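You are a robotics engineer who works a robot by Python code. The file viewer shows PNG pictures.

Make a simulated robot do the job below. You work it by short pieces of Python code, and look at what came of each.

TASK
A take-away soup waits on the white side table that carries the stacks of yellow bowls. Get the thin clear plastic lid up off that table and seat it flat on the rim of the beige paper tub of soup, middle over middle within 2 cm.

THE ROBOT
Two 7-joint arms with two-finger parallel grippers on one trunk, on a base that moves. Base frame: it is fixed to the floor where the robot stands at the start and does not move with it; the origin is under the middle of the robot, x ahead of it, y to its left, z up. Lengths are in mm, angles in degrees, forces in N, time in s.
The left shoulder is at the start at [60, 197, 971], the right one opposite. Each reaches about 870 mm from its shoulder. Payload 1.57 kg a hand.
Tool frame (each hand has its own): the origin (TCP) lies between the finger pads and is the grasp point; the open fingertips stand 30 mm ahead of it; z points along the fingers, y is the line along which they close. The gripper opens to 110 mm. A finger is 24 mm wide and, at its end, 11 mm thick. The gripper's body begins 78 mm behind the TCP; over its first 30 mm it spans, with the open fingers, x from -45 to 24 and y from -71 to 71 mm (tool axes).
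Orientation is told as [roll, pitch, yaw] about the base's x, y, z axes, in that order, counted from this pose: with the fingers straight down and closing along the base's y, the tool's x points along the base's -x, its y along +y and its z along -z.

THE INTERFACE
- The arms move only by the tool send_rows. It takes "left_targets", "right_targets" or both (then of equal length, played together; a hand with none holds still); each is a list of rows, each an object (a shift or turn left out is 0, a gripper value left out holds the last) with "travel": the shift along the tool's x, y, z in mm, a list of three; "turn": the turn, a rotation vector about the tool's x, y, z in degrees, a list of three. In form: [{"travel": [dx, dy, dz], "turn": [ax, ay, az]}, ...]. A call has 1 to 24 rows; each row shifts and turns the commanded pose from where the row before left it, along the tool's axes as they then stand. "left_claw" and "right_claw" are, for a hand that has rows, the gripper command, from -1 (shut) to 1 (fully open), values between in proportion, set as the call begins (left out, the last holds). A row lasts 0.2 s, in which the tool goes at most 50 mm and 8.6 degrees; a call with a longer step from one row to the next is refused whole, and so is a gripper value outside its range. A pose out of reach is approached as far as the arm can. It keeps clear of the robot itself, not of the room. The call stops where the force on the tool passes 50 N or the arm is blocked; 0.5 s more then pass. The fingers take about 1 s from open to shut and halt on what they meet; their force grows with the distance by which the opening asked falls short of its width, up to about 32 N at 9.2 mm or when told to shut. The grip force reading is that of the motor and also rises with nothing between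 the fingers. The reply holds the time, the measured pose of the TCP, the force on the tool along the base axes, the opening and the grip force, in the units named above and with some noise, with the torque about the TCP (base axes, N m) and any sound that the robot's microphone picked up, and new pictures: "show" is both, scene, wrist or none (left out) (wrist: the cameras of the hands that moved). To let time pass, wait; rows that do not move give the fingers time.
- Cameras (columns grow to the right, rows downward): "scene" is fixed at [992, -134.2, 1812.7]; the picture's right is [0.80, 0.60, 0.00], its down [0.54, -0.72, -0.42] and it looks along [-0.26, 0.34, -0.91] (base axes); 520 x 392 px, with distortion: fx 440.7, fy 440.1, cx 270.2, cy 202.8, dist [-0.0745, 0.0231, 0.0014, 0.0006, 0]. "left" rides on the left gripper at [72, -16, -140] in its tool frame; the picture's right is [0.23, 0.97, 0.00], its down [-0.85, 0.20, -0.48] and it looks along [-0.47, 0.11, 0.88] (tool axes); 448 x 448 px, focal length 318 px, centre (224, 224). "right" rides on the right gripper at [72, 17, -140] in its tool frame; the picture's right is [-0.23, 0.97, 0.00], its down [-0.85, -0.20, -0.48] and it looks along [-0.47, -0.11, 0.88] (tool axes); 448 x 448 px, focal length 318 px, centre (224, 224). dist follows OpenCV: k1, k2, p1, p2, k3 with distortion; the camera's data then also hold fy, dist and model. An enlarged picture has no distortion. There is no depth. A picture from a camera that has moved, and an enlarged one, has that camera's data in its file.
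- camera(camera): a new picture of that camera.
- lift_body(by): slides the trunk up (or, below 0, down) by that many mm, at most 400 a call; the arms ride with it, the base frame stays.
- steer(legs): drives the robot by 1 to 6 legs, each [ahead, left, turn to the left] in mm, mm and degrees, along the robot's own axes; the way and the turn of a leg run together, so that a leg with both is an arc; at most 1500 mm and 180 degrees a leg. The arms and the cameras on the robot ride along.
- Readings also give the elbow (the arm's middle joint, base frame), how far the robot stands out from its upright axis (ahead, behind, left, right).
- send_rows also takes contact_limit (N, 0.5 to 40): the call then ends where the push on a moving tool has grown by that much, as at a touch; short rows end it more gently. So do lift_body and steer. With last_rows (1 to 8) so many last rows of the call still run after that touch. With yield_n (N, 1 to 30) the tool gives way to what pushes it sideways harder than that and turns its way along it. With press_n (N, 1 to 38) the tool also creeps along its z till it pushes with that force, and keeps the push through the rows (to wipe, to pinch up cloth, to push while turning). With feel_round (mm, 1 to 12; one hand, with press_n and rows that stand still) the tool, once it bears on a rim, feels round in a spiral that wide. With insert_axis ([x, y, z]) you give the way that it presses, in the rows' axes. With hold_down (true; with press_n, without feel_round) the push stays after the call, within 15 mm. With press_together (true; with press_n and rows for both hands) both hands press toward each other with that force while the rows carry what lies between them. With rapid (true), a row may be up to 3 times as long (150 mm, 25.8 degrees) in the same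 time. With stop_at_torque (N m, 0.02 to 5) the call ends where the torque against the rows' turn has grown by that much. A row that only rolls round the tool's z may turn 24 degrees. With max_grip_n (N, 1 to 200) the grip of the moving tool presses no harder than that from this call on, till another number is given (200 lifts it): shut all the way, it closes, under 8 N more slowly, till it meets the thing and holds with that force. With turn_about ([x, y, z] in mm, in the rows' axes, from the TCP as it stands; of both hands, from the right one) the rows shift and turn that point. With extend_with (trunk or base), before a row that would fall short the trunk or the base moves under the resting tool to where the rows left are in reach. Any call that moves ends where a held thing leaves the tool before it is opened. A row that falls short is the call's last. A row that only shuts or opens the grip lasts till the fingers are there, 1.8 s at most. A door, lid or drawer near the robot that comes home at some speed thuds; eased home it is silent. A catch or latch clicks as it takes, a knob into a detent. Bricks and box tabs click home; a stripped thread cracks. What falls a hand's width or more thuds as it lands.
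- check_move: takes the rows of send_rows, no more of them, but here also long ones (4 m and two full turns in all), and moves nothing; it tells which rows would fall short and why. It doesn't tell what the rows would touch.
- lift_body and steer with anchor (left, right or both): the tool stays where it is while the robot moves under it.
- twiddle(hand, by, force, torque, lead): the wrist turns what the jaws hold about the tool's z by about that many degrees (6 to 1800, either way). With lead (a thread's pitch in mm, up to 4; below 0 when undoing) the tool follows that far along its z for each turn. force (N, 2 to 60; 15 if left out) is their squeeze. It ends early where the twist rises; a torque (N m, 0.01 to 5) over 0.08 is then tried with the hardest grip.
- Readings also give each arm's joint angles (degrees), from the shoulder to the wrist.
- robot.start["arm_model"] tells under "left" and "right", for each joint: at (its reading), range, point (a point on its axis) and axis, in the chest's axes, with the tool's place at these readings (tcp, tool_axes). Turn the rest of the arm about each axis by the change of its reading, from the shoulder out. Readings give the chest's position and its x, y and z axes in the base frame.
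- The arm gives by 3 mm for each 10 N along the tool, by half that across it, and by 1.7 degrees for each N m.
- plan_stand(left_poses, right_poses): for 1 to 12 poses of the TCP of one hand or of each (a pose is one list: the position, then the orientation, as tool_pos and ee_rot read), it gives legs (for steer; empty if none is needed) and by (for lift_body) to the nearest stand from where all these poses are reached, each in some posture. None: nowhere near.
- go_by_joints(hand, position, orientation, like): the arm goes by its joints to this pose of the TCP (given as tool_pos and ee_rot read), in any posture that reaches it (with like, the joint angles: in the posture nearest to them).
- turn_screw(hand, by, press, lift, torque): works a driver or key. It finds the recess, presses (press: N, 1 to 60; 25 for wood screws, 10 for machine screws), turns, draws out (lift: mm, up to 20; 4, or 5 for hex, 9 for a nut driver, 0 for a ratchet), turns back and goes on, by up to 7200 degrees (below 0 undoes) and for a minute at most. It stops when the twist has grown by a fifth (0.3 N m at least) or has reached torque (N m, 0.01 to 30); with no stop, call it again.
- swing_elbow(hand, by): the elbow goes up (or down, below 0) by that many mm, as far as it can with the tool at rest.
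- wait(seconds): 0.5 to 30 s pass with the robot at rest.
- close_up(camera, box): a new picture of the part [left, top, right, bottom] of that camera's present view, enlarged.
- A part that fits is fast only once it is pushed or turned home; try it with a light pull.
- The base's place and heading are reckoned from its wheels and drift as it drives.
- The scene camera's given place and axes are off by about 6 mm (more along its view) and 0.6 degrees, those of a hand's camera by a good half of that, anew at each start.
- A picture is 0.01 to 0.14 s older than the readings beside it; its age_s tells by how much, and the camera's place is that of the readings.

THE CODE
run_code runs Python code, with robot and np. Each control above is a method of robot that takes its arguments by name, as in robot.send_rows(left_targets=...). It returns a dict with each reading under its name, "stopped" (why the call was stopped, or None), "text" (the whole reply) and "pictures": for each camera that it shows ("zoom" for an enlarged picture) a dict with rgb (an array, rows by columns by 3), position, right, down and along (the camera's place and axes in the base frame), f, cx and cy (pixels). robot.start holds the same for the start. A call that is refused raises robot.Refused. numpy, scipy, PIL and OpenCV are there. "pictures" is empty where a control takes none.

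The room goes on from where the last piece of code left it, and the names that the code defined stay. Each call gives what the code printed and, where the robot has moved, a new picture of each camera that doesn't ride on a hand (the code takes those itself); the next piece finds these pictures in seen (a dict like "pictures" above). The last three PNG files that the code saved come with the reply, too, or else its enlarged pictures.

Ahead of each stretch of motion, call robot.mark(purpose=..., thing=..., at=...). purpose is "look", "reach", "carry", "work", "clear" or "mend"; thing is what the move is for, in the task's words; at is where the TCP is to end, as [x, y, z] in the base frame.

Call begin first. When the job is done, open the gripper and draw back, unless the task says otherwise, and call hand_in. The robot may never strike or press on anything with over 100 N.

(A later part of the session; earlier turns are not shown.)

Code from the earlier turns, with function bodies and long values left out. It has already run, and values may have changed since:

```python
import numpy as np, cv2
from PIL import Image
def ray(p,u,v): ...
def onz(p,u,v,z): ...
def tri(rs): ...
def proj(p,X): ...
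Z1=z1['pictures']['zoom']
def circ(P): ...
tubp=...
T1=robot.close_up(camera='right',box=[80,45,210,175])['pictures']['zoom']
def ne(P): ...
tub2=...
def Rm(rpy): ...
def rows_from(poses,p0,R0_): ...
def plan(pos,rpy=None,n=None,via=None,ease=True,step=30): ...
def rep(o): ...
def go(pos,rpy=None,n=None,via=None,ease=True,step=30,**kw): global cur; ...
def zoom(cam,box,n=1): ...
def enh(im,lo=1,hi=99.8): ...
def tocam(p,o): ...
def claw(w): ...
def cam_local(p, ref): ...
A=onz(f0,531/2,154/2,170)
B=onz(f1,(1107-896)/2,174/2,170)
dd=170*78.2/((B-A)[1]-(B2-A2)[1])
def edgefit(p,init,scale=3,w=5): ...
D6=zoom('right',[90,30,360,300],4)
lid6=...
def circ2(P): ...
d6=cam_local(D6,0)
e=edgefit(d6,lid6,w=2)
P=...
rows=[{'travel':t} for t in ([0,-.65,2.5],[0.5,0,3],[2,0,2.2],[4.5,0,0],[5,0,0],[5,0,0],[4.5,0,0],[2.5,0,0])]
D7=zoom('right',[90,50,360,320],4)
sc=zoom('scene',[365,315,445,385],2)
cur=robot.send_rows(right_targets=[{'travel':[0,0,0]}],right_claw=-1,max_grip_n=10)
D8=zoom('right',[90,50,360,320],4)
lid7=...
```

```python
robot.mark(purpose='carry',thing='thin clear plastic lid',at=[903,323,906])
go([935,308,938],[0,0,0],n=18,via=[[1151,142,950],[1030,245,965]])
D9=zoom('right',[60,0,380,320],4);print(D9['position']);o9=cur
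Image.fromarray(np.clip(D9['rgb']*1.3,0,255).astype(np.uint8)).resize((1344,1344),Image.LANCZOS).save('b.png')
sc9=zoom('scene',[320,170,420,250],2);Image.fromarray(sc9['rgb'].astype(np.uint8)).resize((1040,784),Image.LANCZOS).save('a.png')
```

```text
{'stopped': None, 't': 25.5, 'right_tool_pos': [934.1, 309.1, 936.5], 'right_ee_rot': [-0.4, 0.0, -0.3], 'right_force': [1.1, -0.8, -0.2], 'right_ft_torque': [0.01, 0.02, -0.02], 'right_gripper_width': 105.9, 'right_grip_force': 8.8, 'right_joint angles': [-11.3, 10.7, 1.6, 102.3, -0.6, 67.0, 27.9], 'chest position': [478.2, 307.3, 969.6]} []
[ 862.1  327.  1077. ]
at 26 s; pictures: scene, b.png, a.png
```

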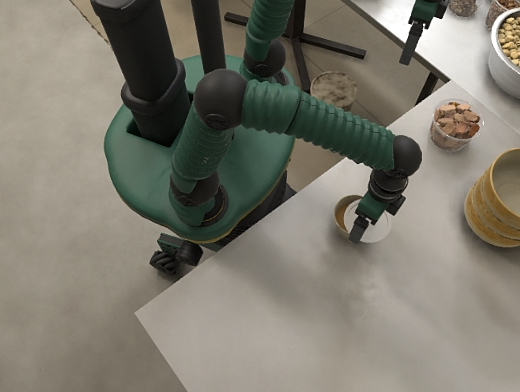

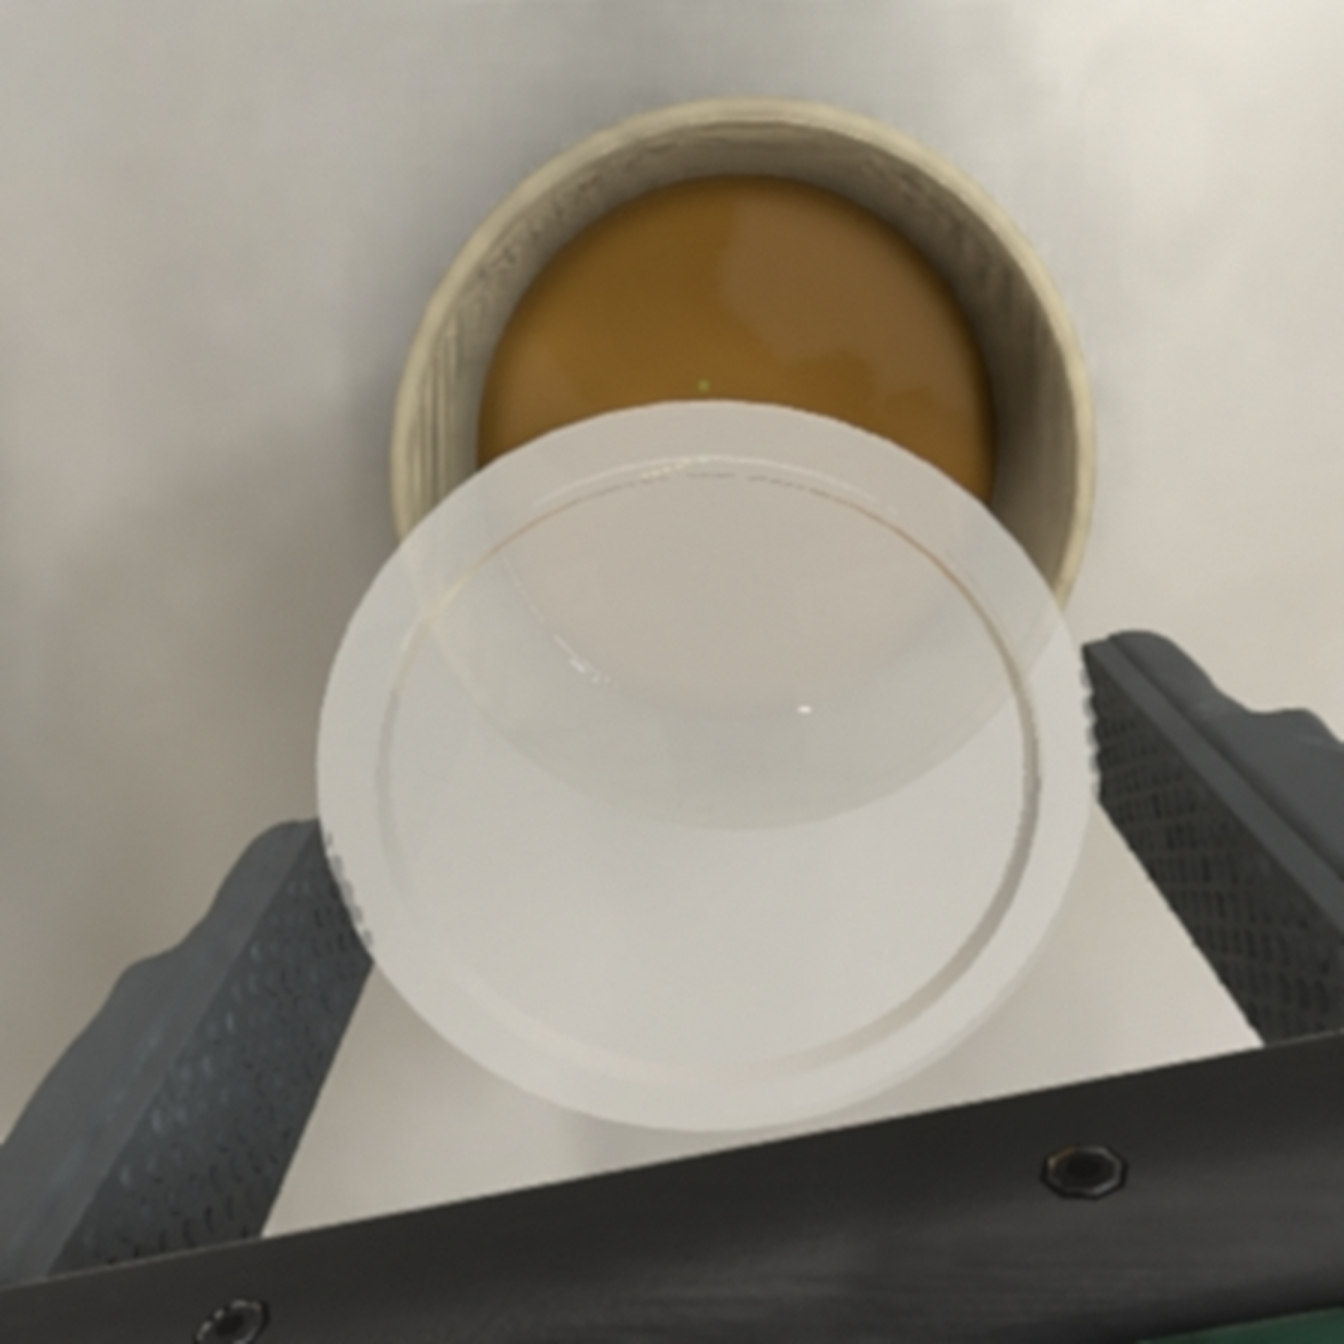

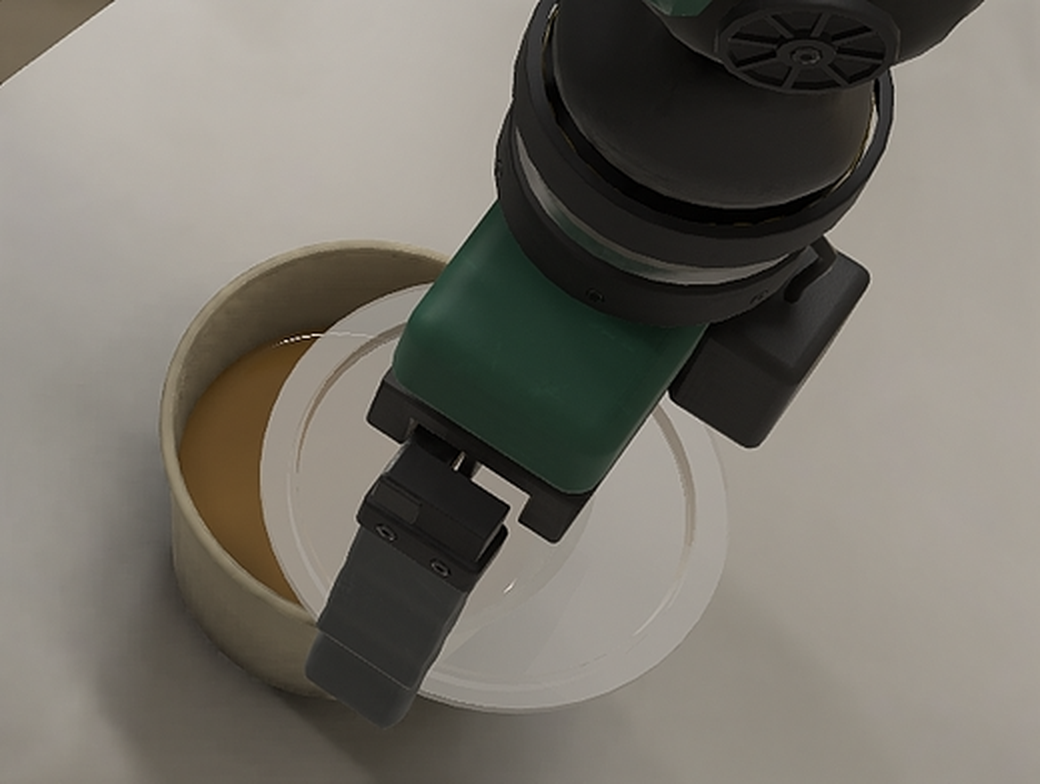

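```python
tub9=[(760,96),(650,108),(550,157),(470,232),(415,335),(390,450),(398,535),(860,112),(950,160),(1025,235),(1078,340),(1098,450),(1088,550),(1068,608),(745,830),(600,795),(900,790),(490,710)]
lid9=[(715,400),(590,417),(480,468),(390,555),(335,660),(316,770),(400,1000),(500,1080),(600,1119),(710,1131),(840,1108),(960,1040),(1045,945),(1090,840),(1065,618),(1000,522),(910,452),(815,413)]
d9=cam_local(D9,0)
lc=circ2([onz(d9,u/3,v/3,dd-4.5) for u,v in lid9]);print('lid',lc);print(circ([onz(d9,u/3,v/3,dd-4.5) for u,v in lid9]))
sl9=[(420,285),(350,306),(292,365),(262,450),(265,530),(295,600),(430,698),(520,714),(620,690),(695,620),(727,530),(718,440)]
st9=[(350,239),(270,255),(200,312),(166,380),(160,440),(180,515),(230,580),(300,623),(430,250)]
zl=936.5+.7-30+4.5
slc=circ2([onz(sc9,u/2,v/2,zl) for u,v in sl9]);print('scene lid',slc)
for h in (25,30,35,40,45):
    t=circ2([onz(d9,u/3,v/3,dd-4.5+h) for u,v in tub9]);ts=circ2([onz(Z1,u,v,zl-h) for u,v in tubp]);ts2=circ2([onz(sc9,u/2,v/2,zl-h) for u,v in st9])
    print(h,'hand',((t[0]-lc[0])*[-1,1]).round(1),t[1:],'scene',(ts[0]-slc[0]).round(1),ts[1],(ts2[0]-slc[0]).round(1),ts2[1],'T1',circ2([onz(T1,u/2,v/2,zl-h-5.7) for u,v in tub2]))
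```

```text
lid (array([-72.77, -14.71]), np.float64(107.91), np.float64(0.24))
(array([-72.8, -14.7]), np.float64(107.9), array([ 0.1,  0.1,  0.1, -0.3, -0.5, -0.3,  0.4,  0.3,  0.2, -0. , -0.1,
       -0.4, -0.2,  0.1, -0. ,  0.1,  0.1,  0.2]))
scene lid (array([936.28, 299.6 ]), np.float64(107.76), np.float64(0.54))
25 hand [-34.7  13.8] (np.float64(99.39), np.float64(0.37)) scene [-29.9   7.7] 102.76 [-30.1   7.6] 104.4 T1 (array([898.84, 328.51]), np.float64(102.21), np.float64(0.34))
30 hand [-33.8  13.8] (np.float64(101.93), np.float64(0.38)) scene [-30.4  10. ] 103.32 [-30.5  10. ] 104.97 T1 (array([899.71, 327.33]), np.float64(103.75), np.float64(0.35))
35 hand [-32.8  13.7] (np.float64(104.46), np.float64(0.39)) scene [-30.9  12.4] 103.87 [-31.   12.4] 105.53 T1 (array([900.58, 326.14]), np.float64(105.3), np.float64(0.35))
40 hand [-31.8  13.7] (np.float64(106.99), np.float64(0.4)) scene [-31.3  14.8] 104.42 [-31.5  14.8] 106.1 T1 (array([901.44, 324.96]), np.float64(106.85), np.float64(0.36))
45 hand [-30.9  13.7] (np.float64(109.52), np.float64(0.41)) scene [-31.8  17.2] 104.98 [-31.9  17.1] 106.66 T1 (array([902.31, 323.77]), np.float64(108.39), np.float64(0.36))
at 26 s; pictures: none, as the robot has not moved
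```

```python
rows=[{'travel':t} for t in ([4,1.7,1],[9,3.8,3],[10,4.2,4.5],[6.5,2.8,5.5],[2.5,1.1,5],[.3,.1,3])]
cur=robot.send_rows(right_targets=rows);rep(cur)
D10=zoom('right',[90,50,360,320],6);print(D10['position'])
Image.fromarray(enh(D10['rgb'],28)).resize((1344,1344),Image.LANCZOS).save('b.png')
sc10=zoom('scene',[320,185,400,250],4);Image.fromarray(np.clip(sc10['rgb']*1.3,0,255).astype(np.uint8)).resize((1560,1176),Image.LANCZOS).save('a.png')
```

```text
{'stopped': None, 't': 27.1, 'right_tool_pos': [903.8, 321.4, 915.7], 'right_ee_rot': [-0.4, 0.0, -0.3], 'right_force': [-0.4, 0.7, 0.2], 'right_ft_torque': [0.01, 0.02, 0.0], 'right_gripper_width': 105.9, 'right_grip_force': 8.7, 'right_joint angles': [-13.8, 8.4, 3.2, 109.5, -0.8, 62.1, 32.1], 'chest position': [478.0, 307.3, 969.6]} []
[ 830.2  340.2 1053.9]
at 27 s; pictures: scene, b.png, a.png
```

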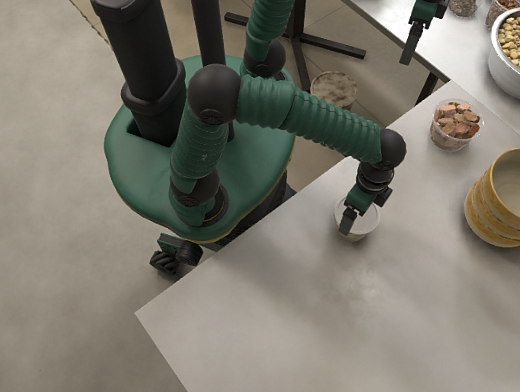

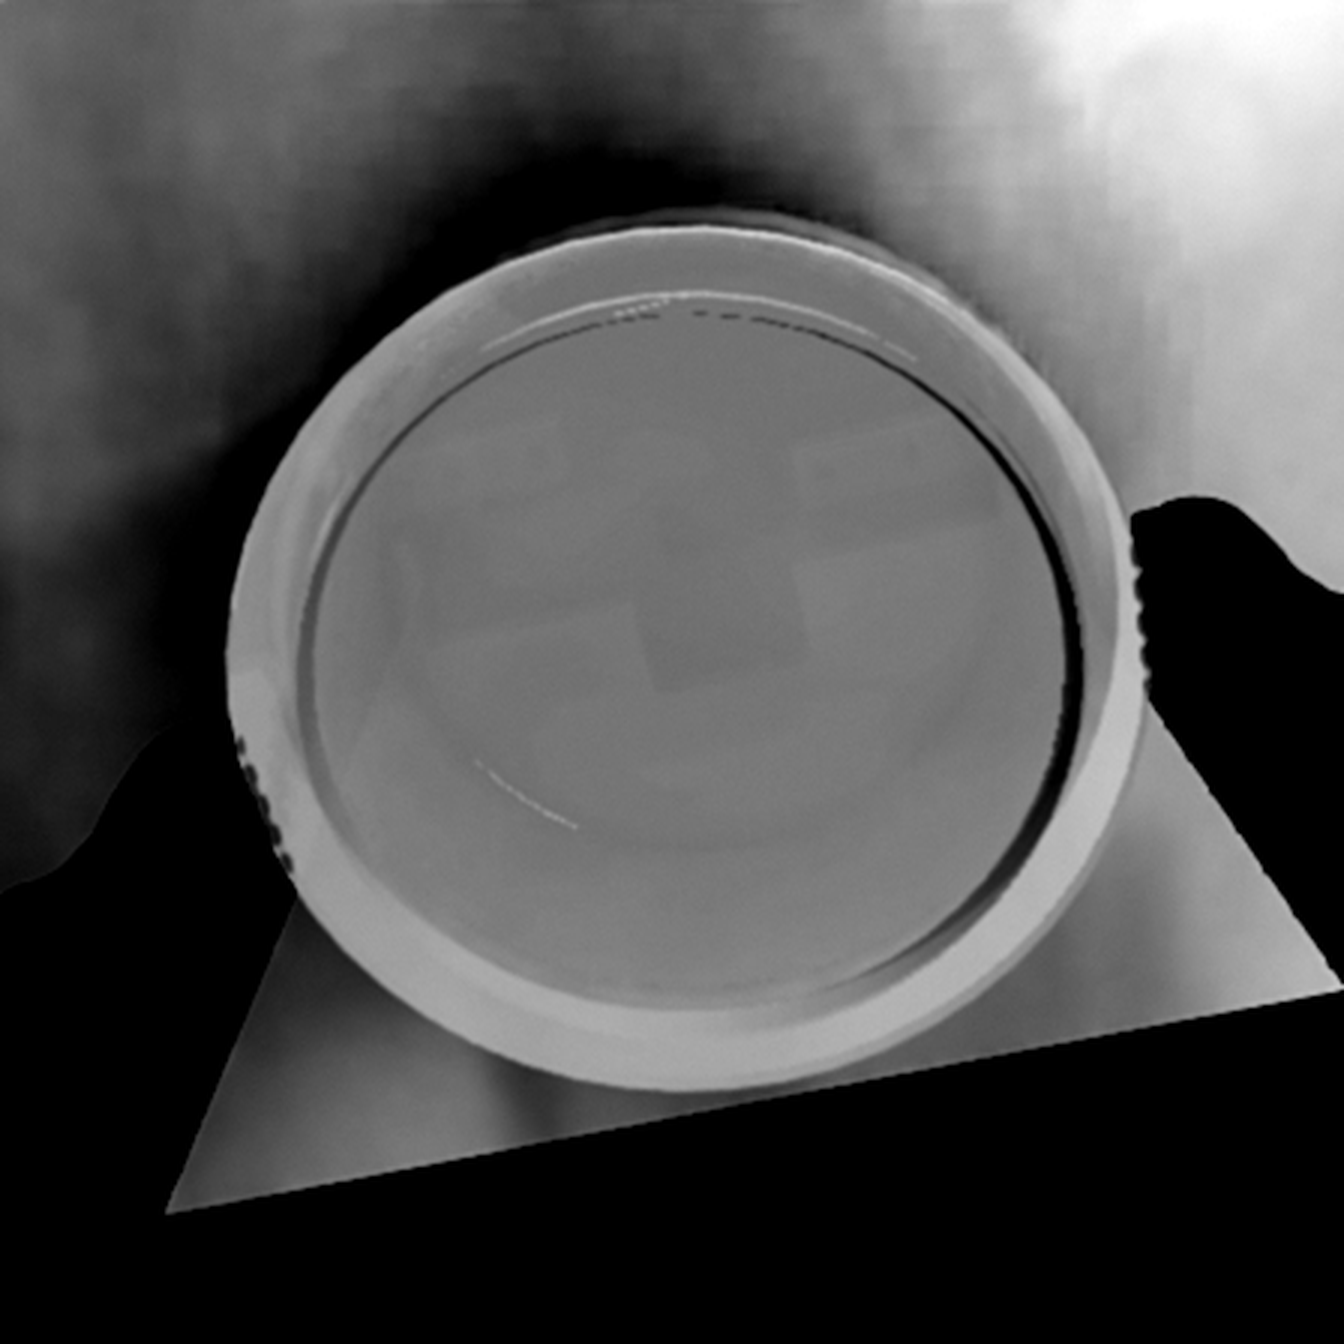

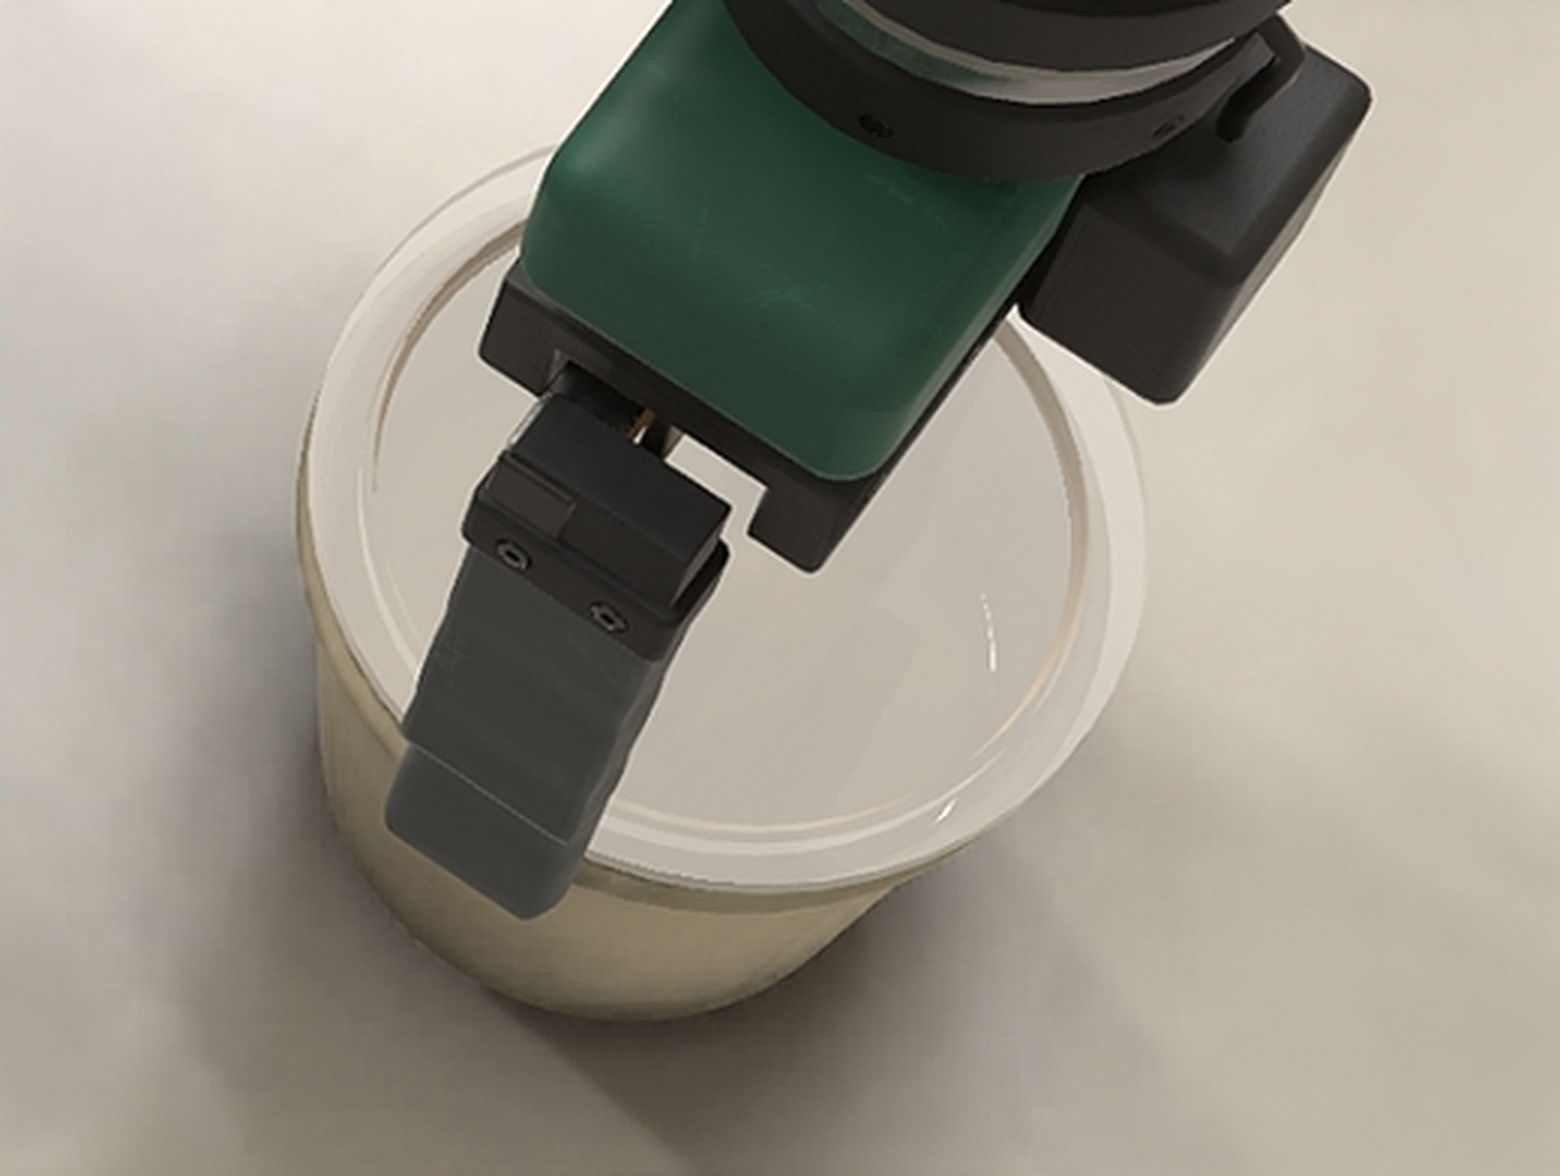

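```python
d10=cam_local(D10,0)
tub10=[(720,207),(640,214),(550,240),(800,216),(880,246),(950,290),(1110,530),(1118,600),(1110,680),(1090,750),(268,560),(266,610),(275,680)]
for h in (13,15.5,18):
    t=circ2([onz(d10,u/3,v/3,dd-4.5+h) for u,v in tub10]);print(h,'hand',((t[0]-lc[0])*[-1,1]).round(1),t[1:])
sl10=[(545,147),(460,193),(385,265),(330,360),(308,470),(320,590),(375,700),(600,865),(740,890),(870,880),(980,830),(1080,735),(1135,630),(1146,540),(1125,420)]
zl=915-30+4.5
slc=circ2([onz(sc10,u/3,v/3,zl) for u,v in sl10]);print(slc)
st10=[(297,500),(303,580),(335,665),(380,735),(590,890),(680,911),(780,912),(880,888),(960,850),(1108,620),(1113,550),(1105,490)]
for h in (13,15.5,18):
    t=circ2([onz(sc10,u/3,v/3,zl-h) for u,v in st10]);print(h,'scene',(t[0]-slc[0]).round(1),t[1:])
th=np.linspace(0,2*np.pi,60)
im=np.array(Image.fromarray(np.clip((D10['rgb']-D10['rgb'][200,230])*5+128,0,255).astype(np.uint8)).resize((1344,1344),Image.LANCZOS))
for u,v in proj(d10,np.c_[lc[0][0]+52.85*np.cos(th),lc[0][1]+52.85*np.sin(th),th*0+dd-4.5+15.5])*3:cv2.circle(im,(int(u),int(v)),2,(255,0,0),-1)
Image.fromarray(im).save('b.png')
```

```text
13 hand [-1.8  1.2] (np.float64(104.4), np.float64(0.29))
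15.5 hand [-0.8  1.1] (np.float64(105.82), np.float64(0.29))
18 hand [0.1 0.9] (np.float64(107.23), np.float64(0.3))
(array([905.97, 311.6 ]), np.float64(106.87), np.float64(0.33))
13 scene [-0.9  0.9] (np.float64(105.09), np.float64(0.2))
15.5 scene [-1.1  2.1] (np.float64(105.37), np.float64(0.2))
18 scene [-1.3  3.3] (np.float64(105.65), np.float64(0.2))
at 27 s; pictures: b.png
```

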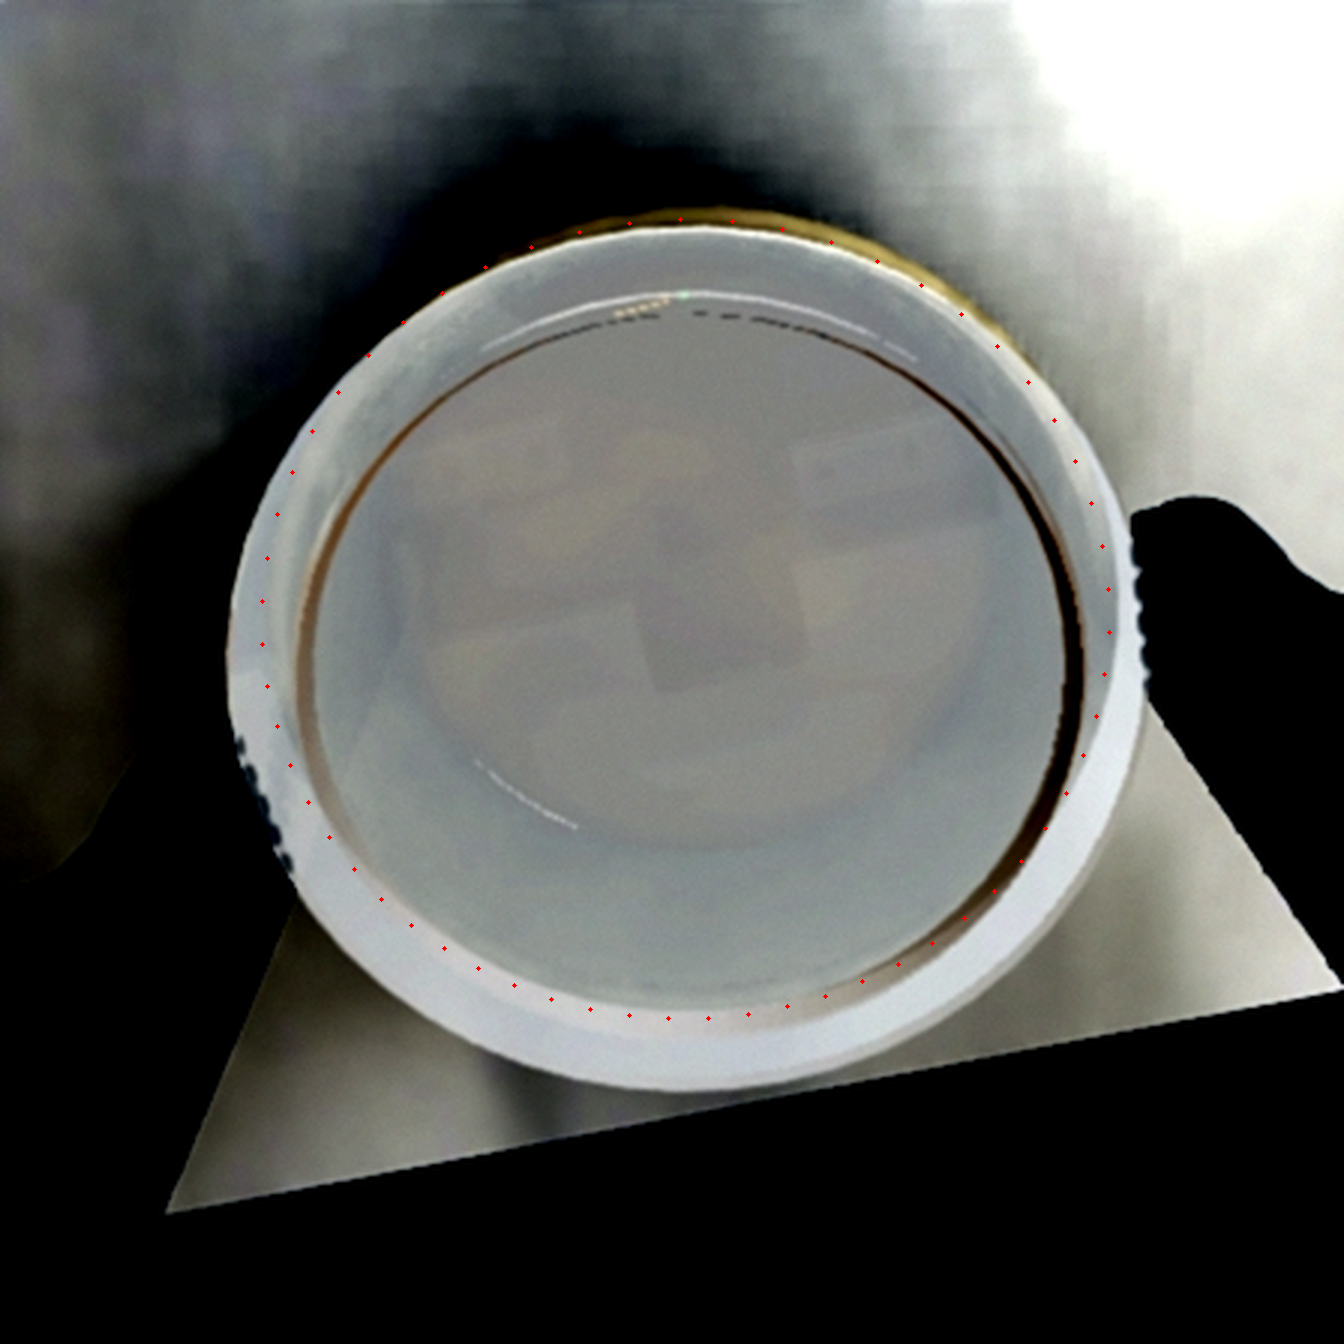

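```python
rows=[{'travel':[.8,.9,2]},{'travel':[.3,.3,2]}]+[{'travel':[0,0,1.5]}]*9
cur=robot.send_rows(right_targets=rows,contact_limit=4);rep(cur)
D11=zoom('right',[90,50,360,320],6);print(D11['position'])
Image.fromarray(np.clip((D11['rgb']-D11['rgb'][200,230])*4+128,0,255).astype(np.uint8)).resize((1344,1344),Image.LANCZOS).save('b.png')
sc11=zoom('scene',[320,185,400,250],4);Image.fromarray(np.clip(sc11['rgb']*1.3,0,255).astype(np.uint8)).resize((1560,1176),Image.LANCZOS).save('a.png')
print(cur['text'])
```

```text
{'stopped': "stopped in row 6 (right hand): the force on the tool changed by as much as was asked; the commanded pose now lies on the row's line, as far along as the tool got", 't': 28.9, 'right_tool_pos': [900.8, 324.0, 909.8], 'right_ee_rot': [-0.4, 0.0, -0.3], 'right_force': [0.3, -0.7, -0.7], 'right_ft_torque': [-0.02, 0.02, 0.02], 'right_gripper_width': 105.9, 'right_grip_force': 9.1, 'right_joint angles': [-14.0, 8.7, 3.3, 110.4, -0.8, 60.9, 32.5], 'chest position': [478.0, 307.3, 969.6]} []
[ 829.5  342.2 1047.5]
t: 28.9
left_tool_pos: [780.5, 722.7, 1047.7]
left_ee_rot: [0.0, 0.2, 14.6]
left_force: [0.1, -0.4, 0.5]
left_ft_torque: [0.02, 0.0, 0.0]
left_gripper_width: 109.9
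left_grip_force: 0.0
left_joint angles: [17.6, 2.5, -3.7, 91.6, 0.2, 86.0, -21.2]
left_elbow: [523.7, 537.8, 1279.8]
right_tool_pos: [900.8, 324.0, 909.8]
right_ee_rot: [-0.4, 0.0, -0.3]
right_force: [0.3, -0.7, -0.7]
right_ft_torque: [-0.02, 0.02, 0.02]
right_gripper_width: 105.9
right_grip_force: 9.1
right_joint angles: [-14.0, 8.7, 3.3, 110.4, -0.8, 60.9, 32.5]
right_elbow: [657.4, 171.1, 1273.4]
right joints allow a turn about the tool's z of: [140.0, -210.0]
trunk travel left (down, up): [-466.0, 524.0]
robot x, y, heading: [477.7, 306.8, 14.5]
stands out: [464.0, 320.0, 398.0, 306.0]
chest position: [478.0, 307.3, 969.6]
chest axes: [[0.9683, 0.2497, -0.0015], [-0.2497, 0.9683, -0.0007], [0.0013, 0.001, 1.0]]
stops so far: 1
stopped in row 6 (right hand): the force on the tool changed by as much as was asked; the commanded pose now lies on the row's line, as far along as the tool got
at 29 s; pictures: scene, b.png, a.png
```

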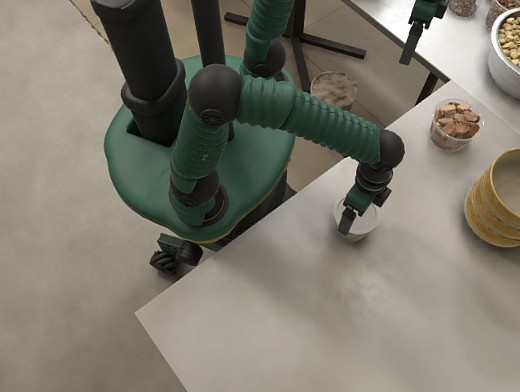

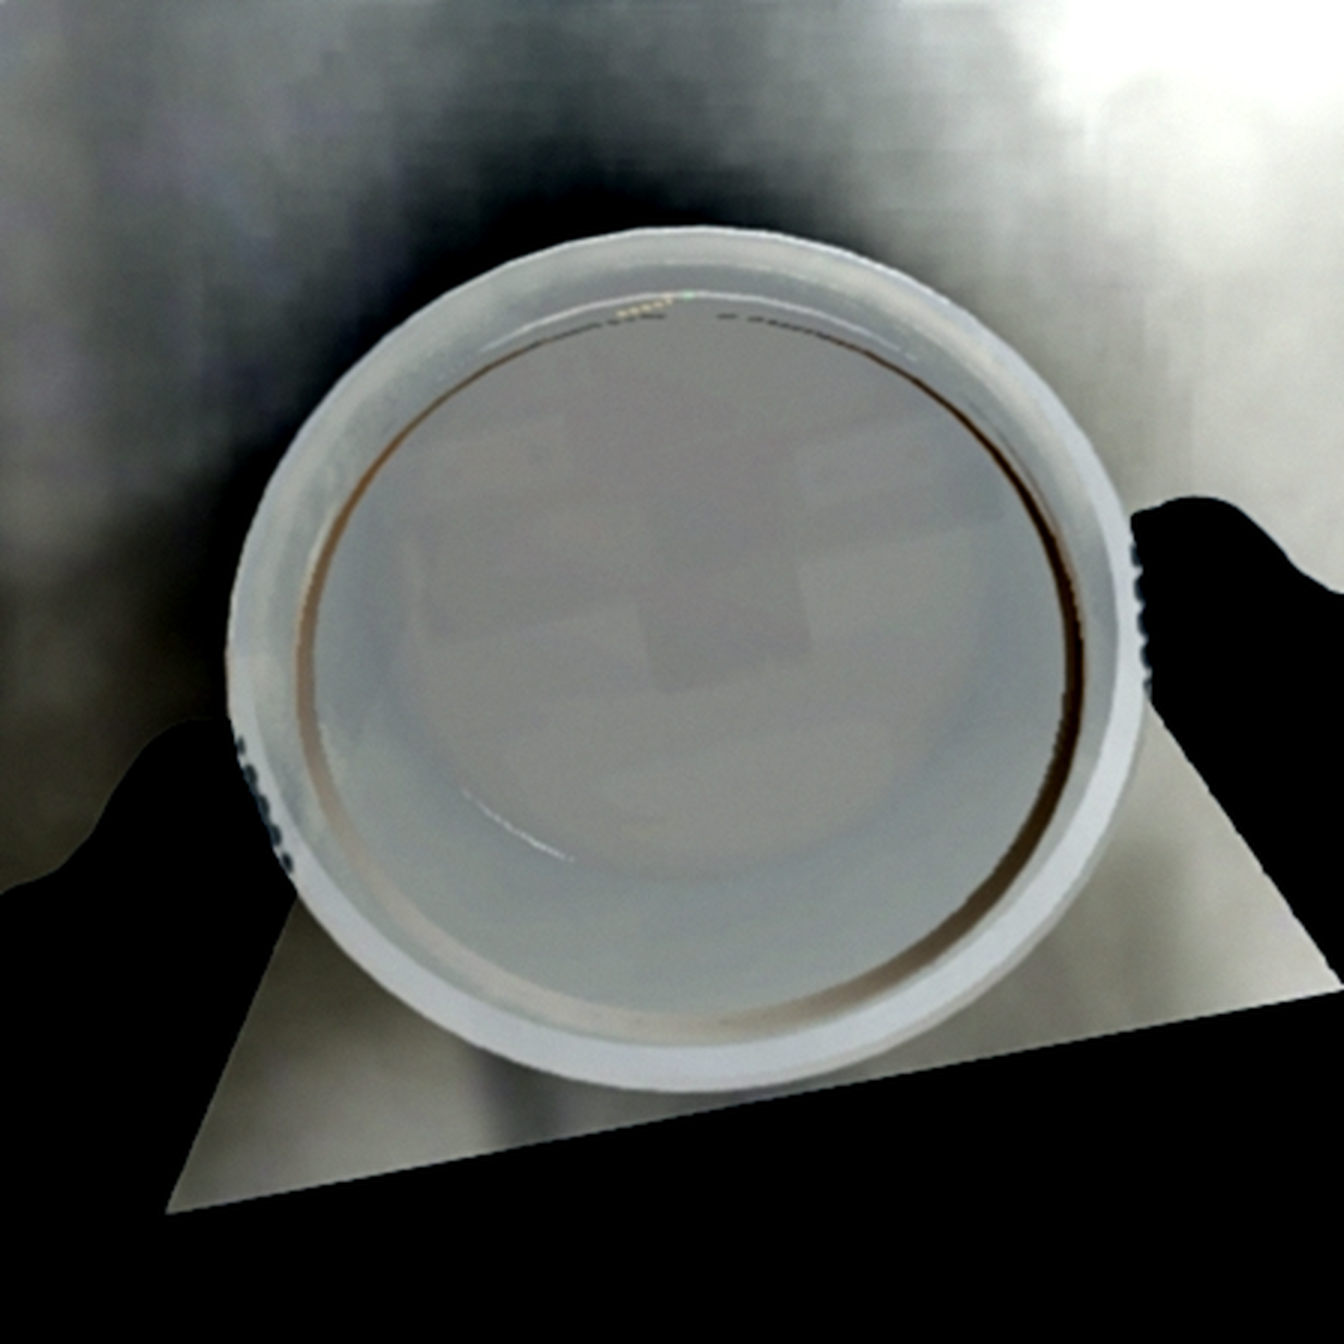

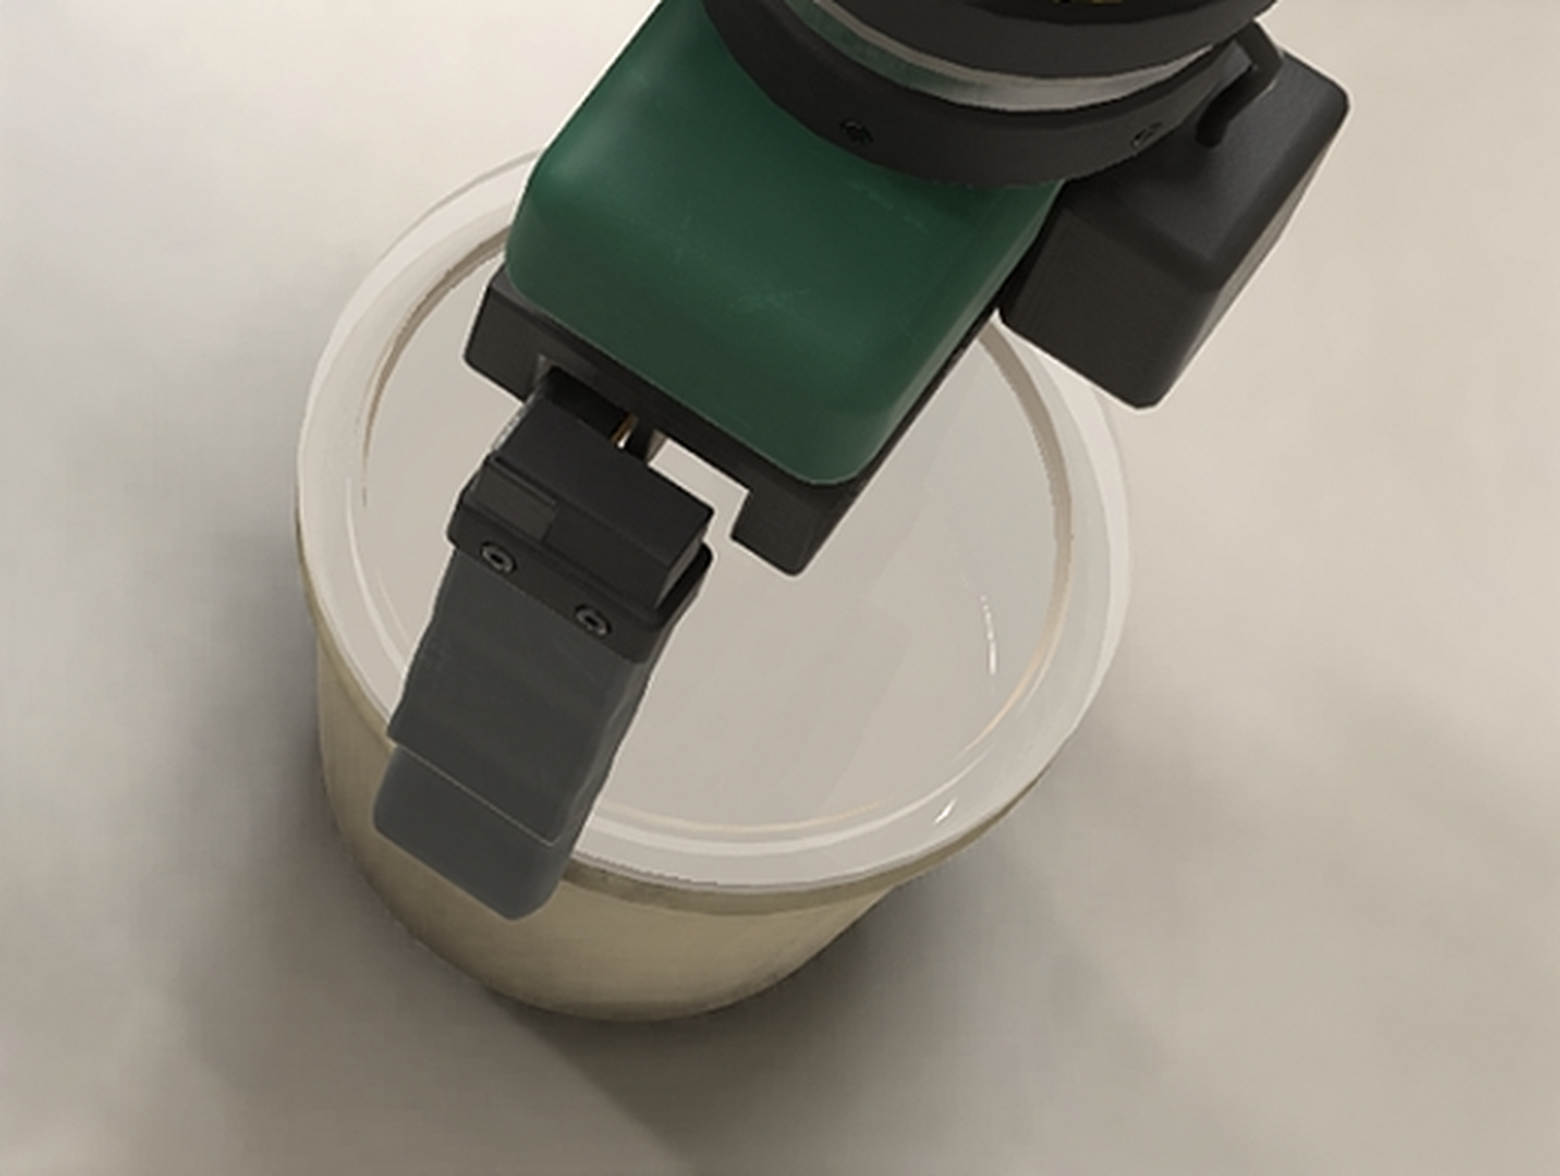

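```python
d11=cam_local(D11,0)
tub11=[(1100,500),(1115,580),(1117,640),(1100,740),(1060,830),(980,930),(860,1010),(700,1046),(580,1034),(470,990),(380,922),(300,815),(255,710),(244,620),(255,540)]
for h in (6,8.5,11):
    t=circ2([onz(d11,u/3,v/3,dd-4.5+h) for u,v in tub11]);print(h,'hand',((t[0]-lc[0])*[-1,1]).round(1),t[1:])
sl11=[(535,150),(450,195),(375,268),(320,362),(297,470),(308,590),(365,705),(580,864),(730,891),(860,880),(965,833),(1065,740),(1120,630),(1131,540),(1112,425)]
zl=909-30+4.5
slc=circ2([onz(sc11,u/3,v/3,zl) for u,v in sl11]);print(slc)
for h in (6,8.5,11):
    t=circ2([onz(sc10,u/3,v/3,zl-h) for u,v in st10]);print(h,'scene',(t[0]-slc[0]).round(1),t[1:])
Q=[zoom('right',bx,6) for bx in ([195,75,270,150],[195,215,270,290],[110,170,185,245],[275,135,350,210])]
def en2(q): return np.clip((q['rgb']-np.percentile(q['rgb'].reshape(-1,3),70,axis=0))*5+150,0,255).astype(np.uint8)
Image.fromarray(np.vstack([np.hstack([en2(q) for q in Q[:2]]),np.hstack([en2(q) for q in Q[2:]])])).resize((1500,1500),Image.LANCZOS).save('b.png')
Lc=robot.camera(camera='left')['pictures']['left'];print(proj(Lc,[902,323,878]))
```

```text
6 hand [-1.7 -0. ] (np.float64(103.67), np.float64(0.47))
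8.5 hand [-0.7 -0.2] (np.float64(105.13), np.float64(0.48))
11 hand [ 0.3 -0.4] (np.float64(106.6), np.float64(0.48))
(array([904.31, 313.18]), np.float64(107.15), np.float64(0.35))
6 scene [ 0.9 -1.1] (np.float64(104.98), np.float64(0.2))
8.5 scene [0.7 0.1] (np.float64(105.26), np.float64(0.2))
11 scene [0.4 1.3] (np.float64(105.54), np.float64(0.2))
[[-258.16718539   43.50775501]]
at 29 s; pictures: b.png
```

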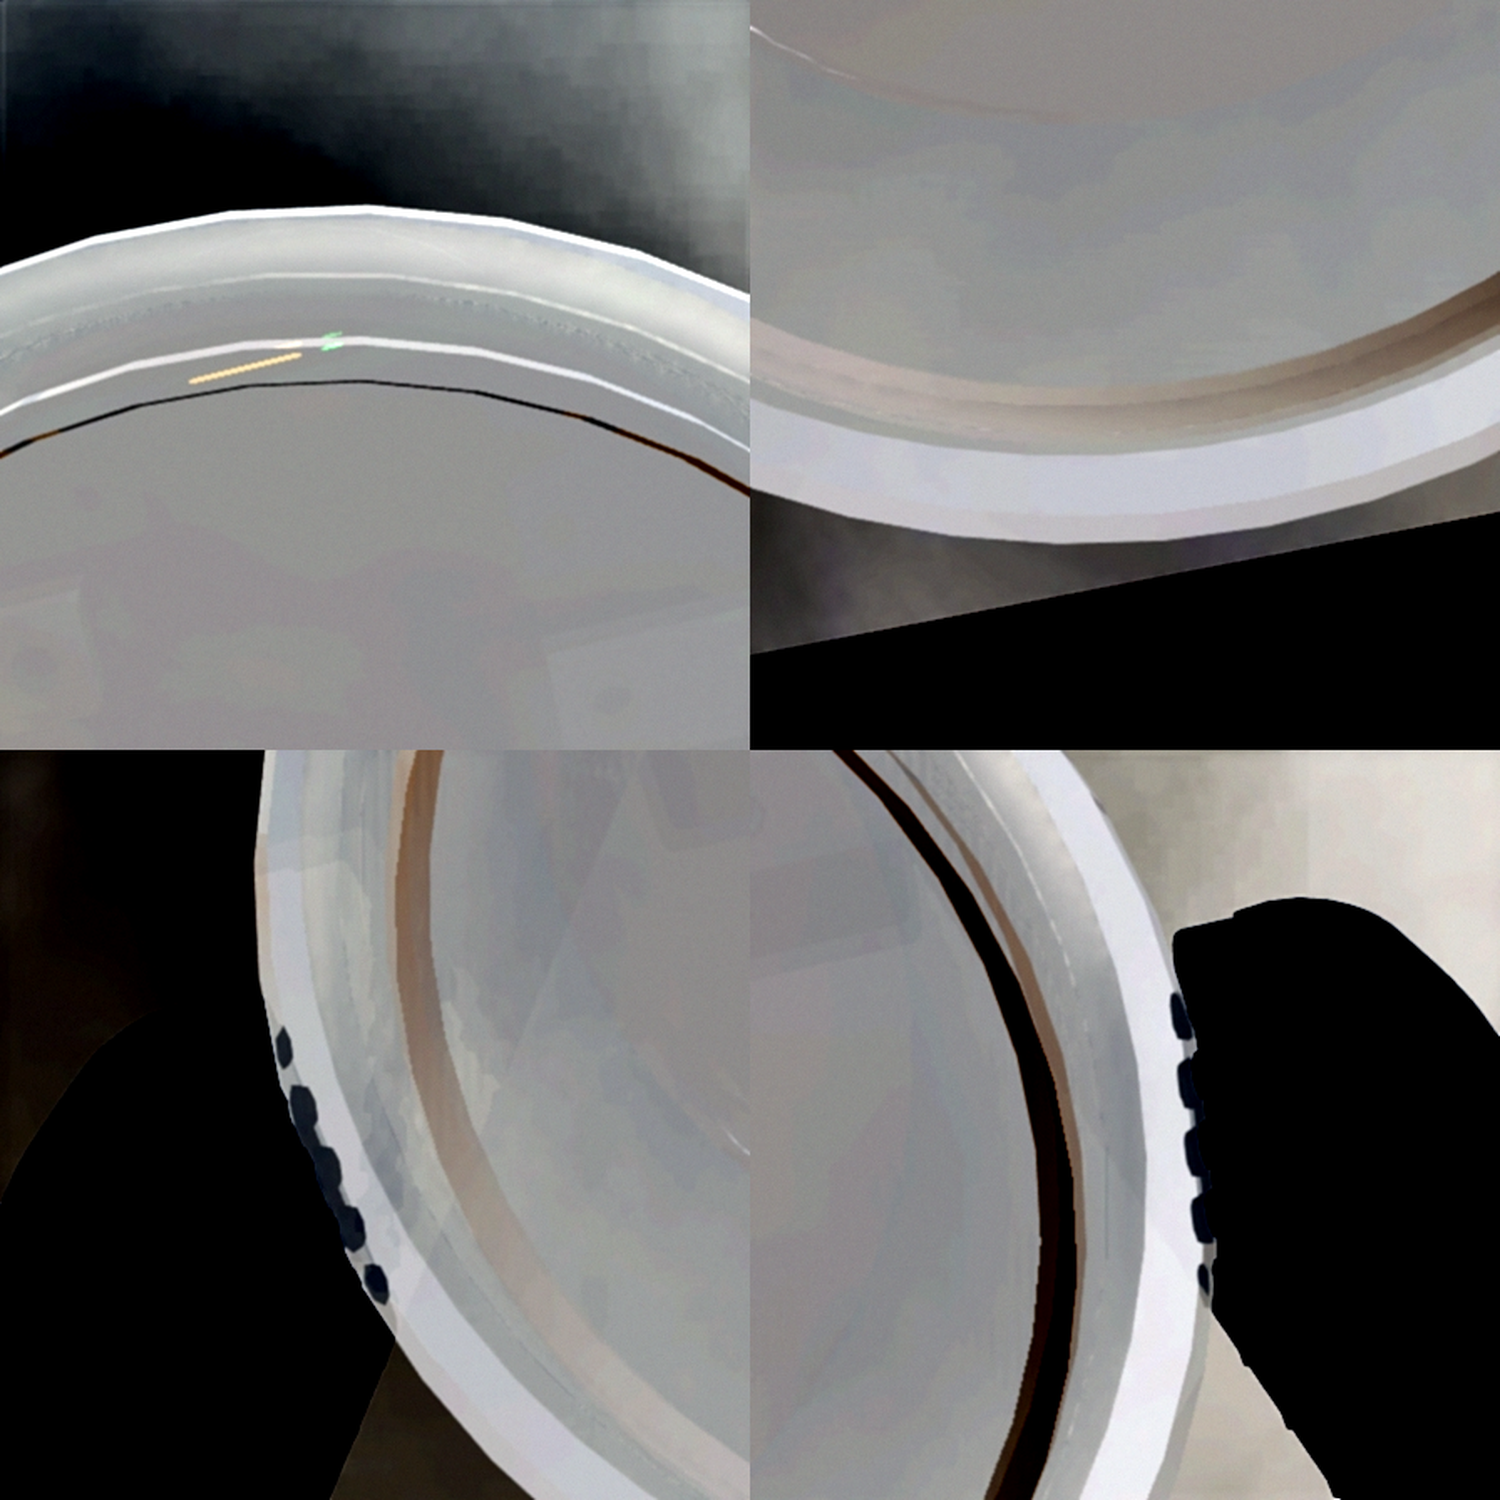

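```python
robot.mark(purpose='clear',thing='thin clear plastic lid',at=[901.5,323.5,909])
cur=robot.send_rows(right_targets=[{'travel':[0,0,0]}],right_claw=1);rep(cur)
D12=zoom('right',[90,50,360,320],6);print(D12['position'])
Image.fromarray(np.clip((D12['rgb']-D12['rgb'][200,230])*2.5+128,0,255).astype(np.uint8)).resize((1344,1344),Image.LANCZOS).save('b.png')
sc12=zoom('scene',[320,185,400,250],4);Image.fromarray(np.clip(sc12['rgb']*1.3,0,255).astype(np.uint8)).resize((1560,1176),Image.LANCZOS).save('a.png')
print(cur['text'][-400:])
```

```text
{'stopped': None, 't': 29.4, 'right_tool_pos': [902.9, 322.4, 908.5], 'right_ee_rot': [-0.4, 0.0, -0.3], 'right_force': [0.0, -0.1, -0.8], 'right_mean force': [-0.09, 0.19, -0.27], 'right_ft_torque': [-0.06, -0.02, 0.01], 'right_gripper_width': 110.3, 'right_grip_force': 0.1, 'right_joint angles': [-13.9, 8.8, 3.3, 110.3, -0.9, 61.0, 32.4], 'chest position': [478.1, 307.3, 969.6]} []
[ 830.2  341.4 1047.8]
 110.3, -0.9, 61.0, 32.4]
right_elbow: [657.4, 171.1, 1273.4]
right joints allow a turn about the tool's z of: [140.0, -210.0]
trunk travel left (down, up): [-466.0, 524.0]
robot x, y, heading: [477.7, 306.8, 14.5]
stands out: [464.0, 320.0, 398.0, 306.0]
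chest position: [478.1, 307.3, 969.6]
chest axes: [[0.9683, 0.2497, -0.0016], [-0.2497, 0.9683, -0.0007], [0.0014, 0.0011, 1.0]]
stops so far: 1
at 29 s; pictures: scene, b.png, a.png
```

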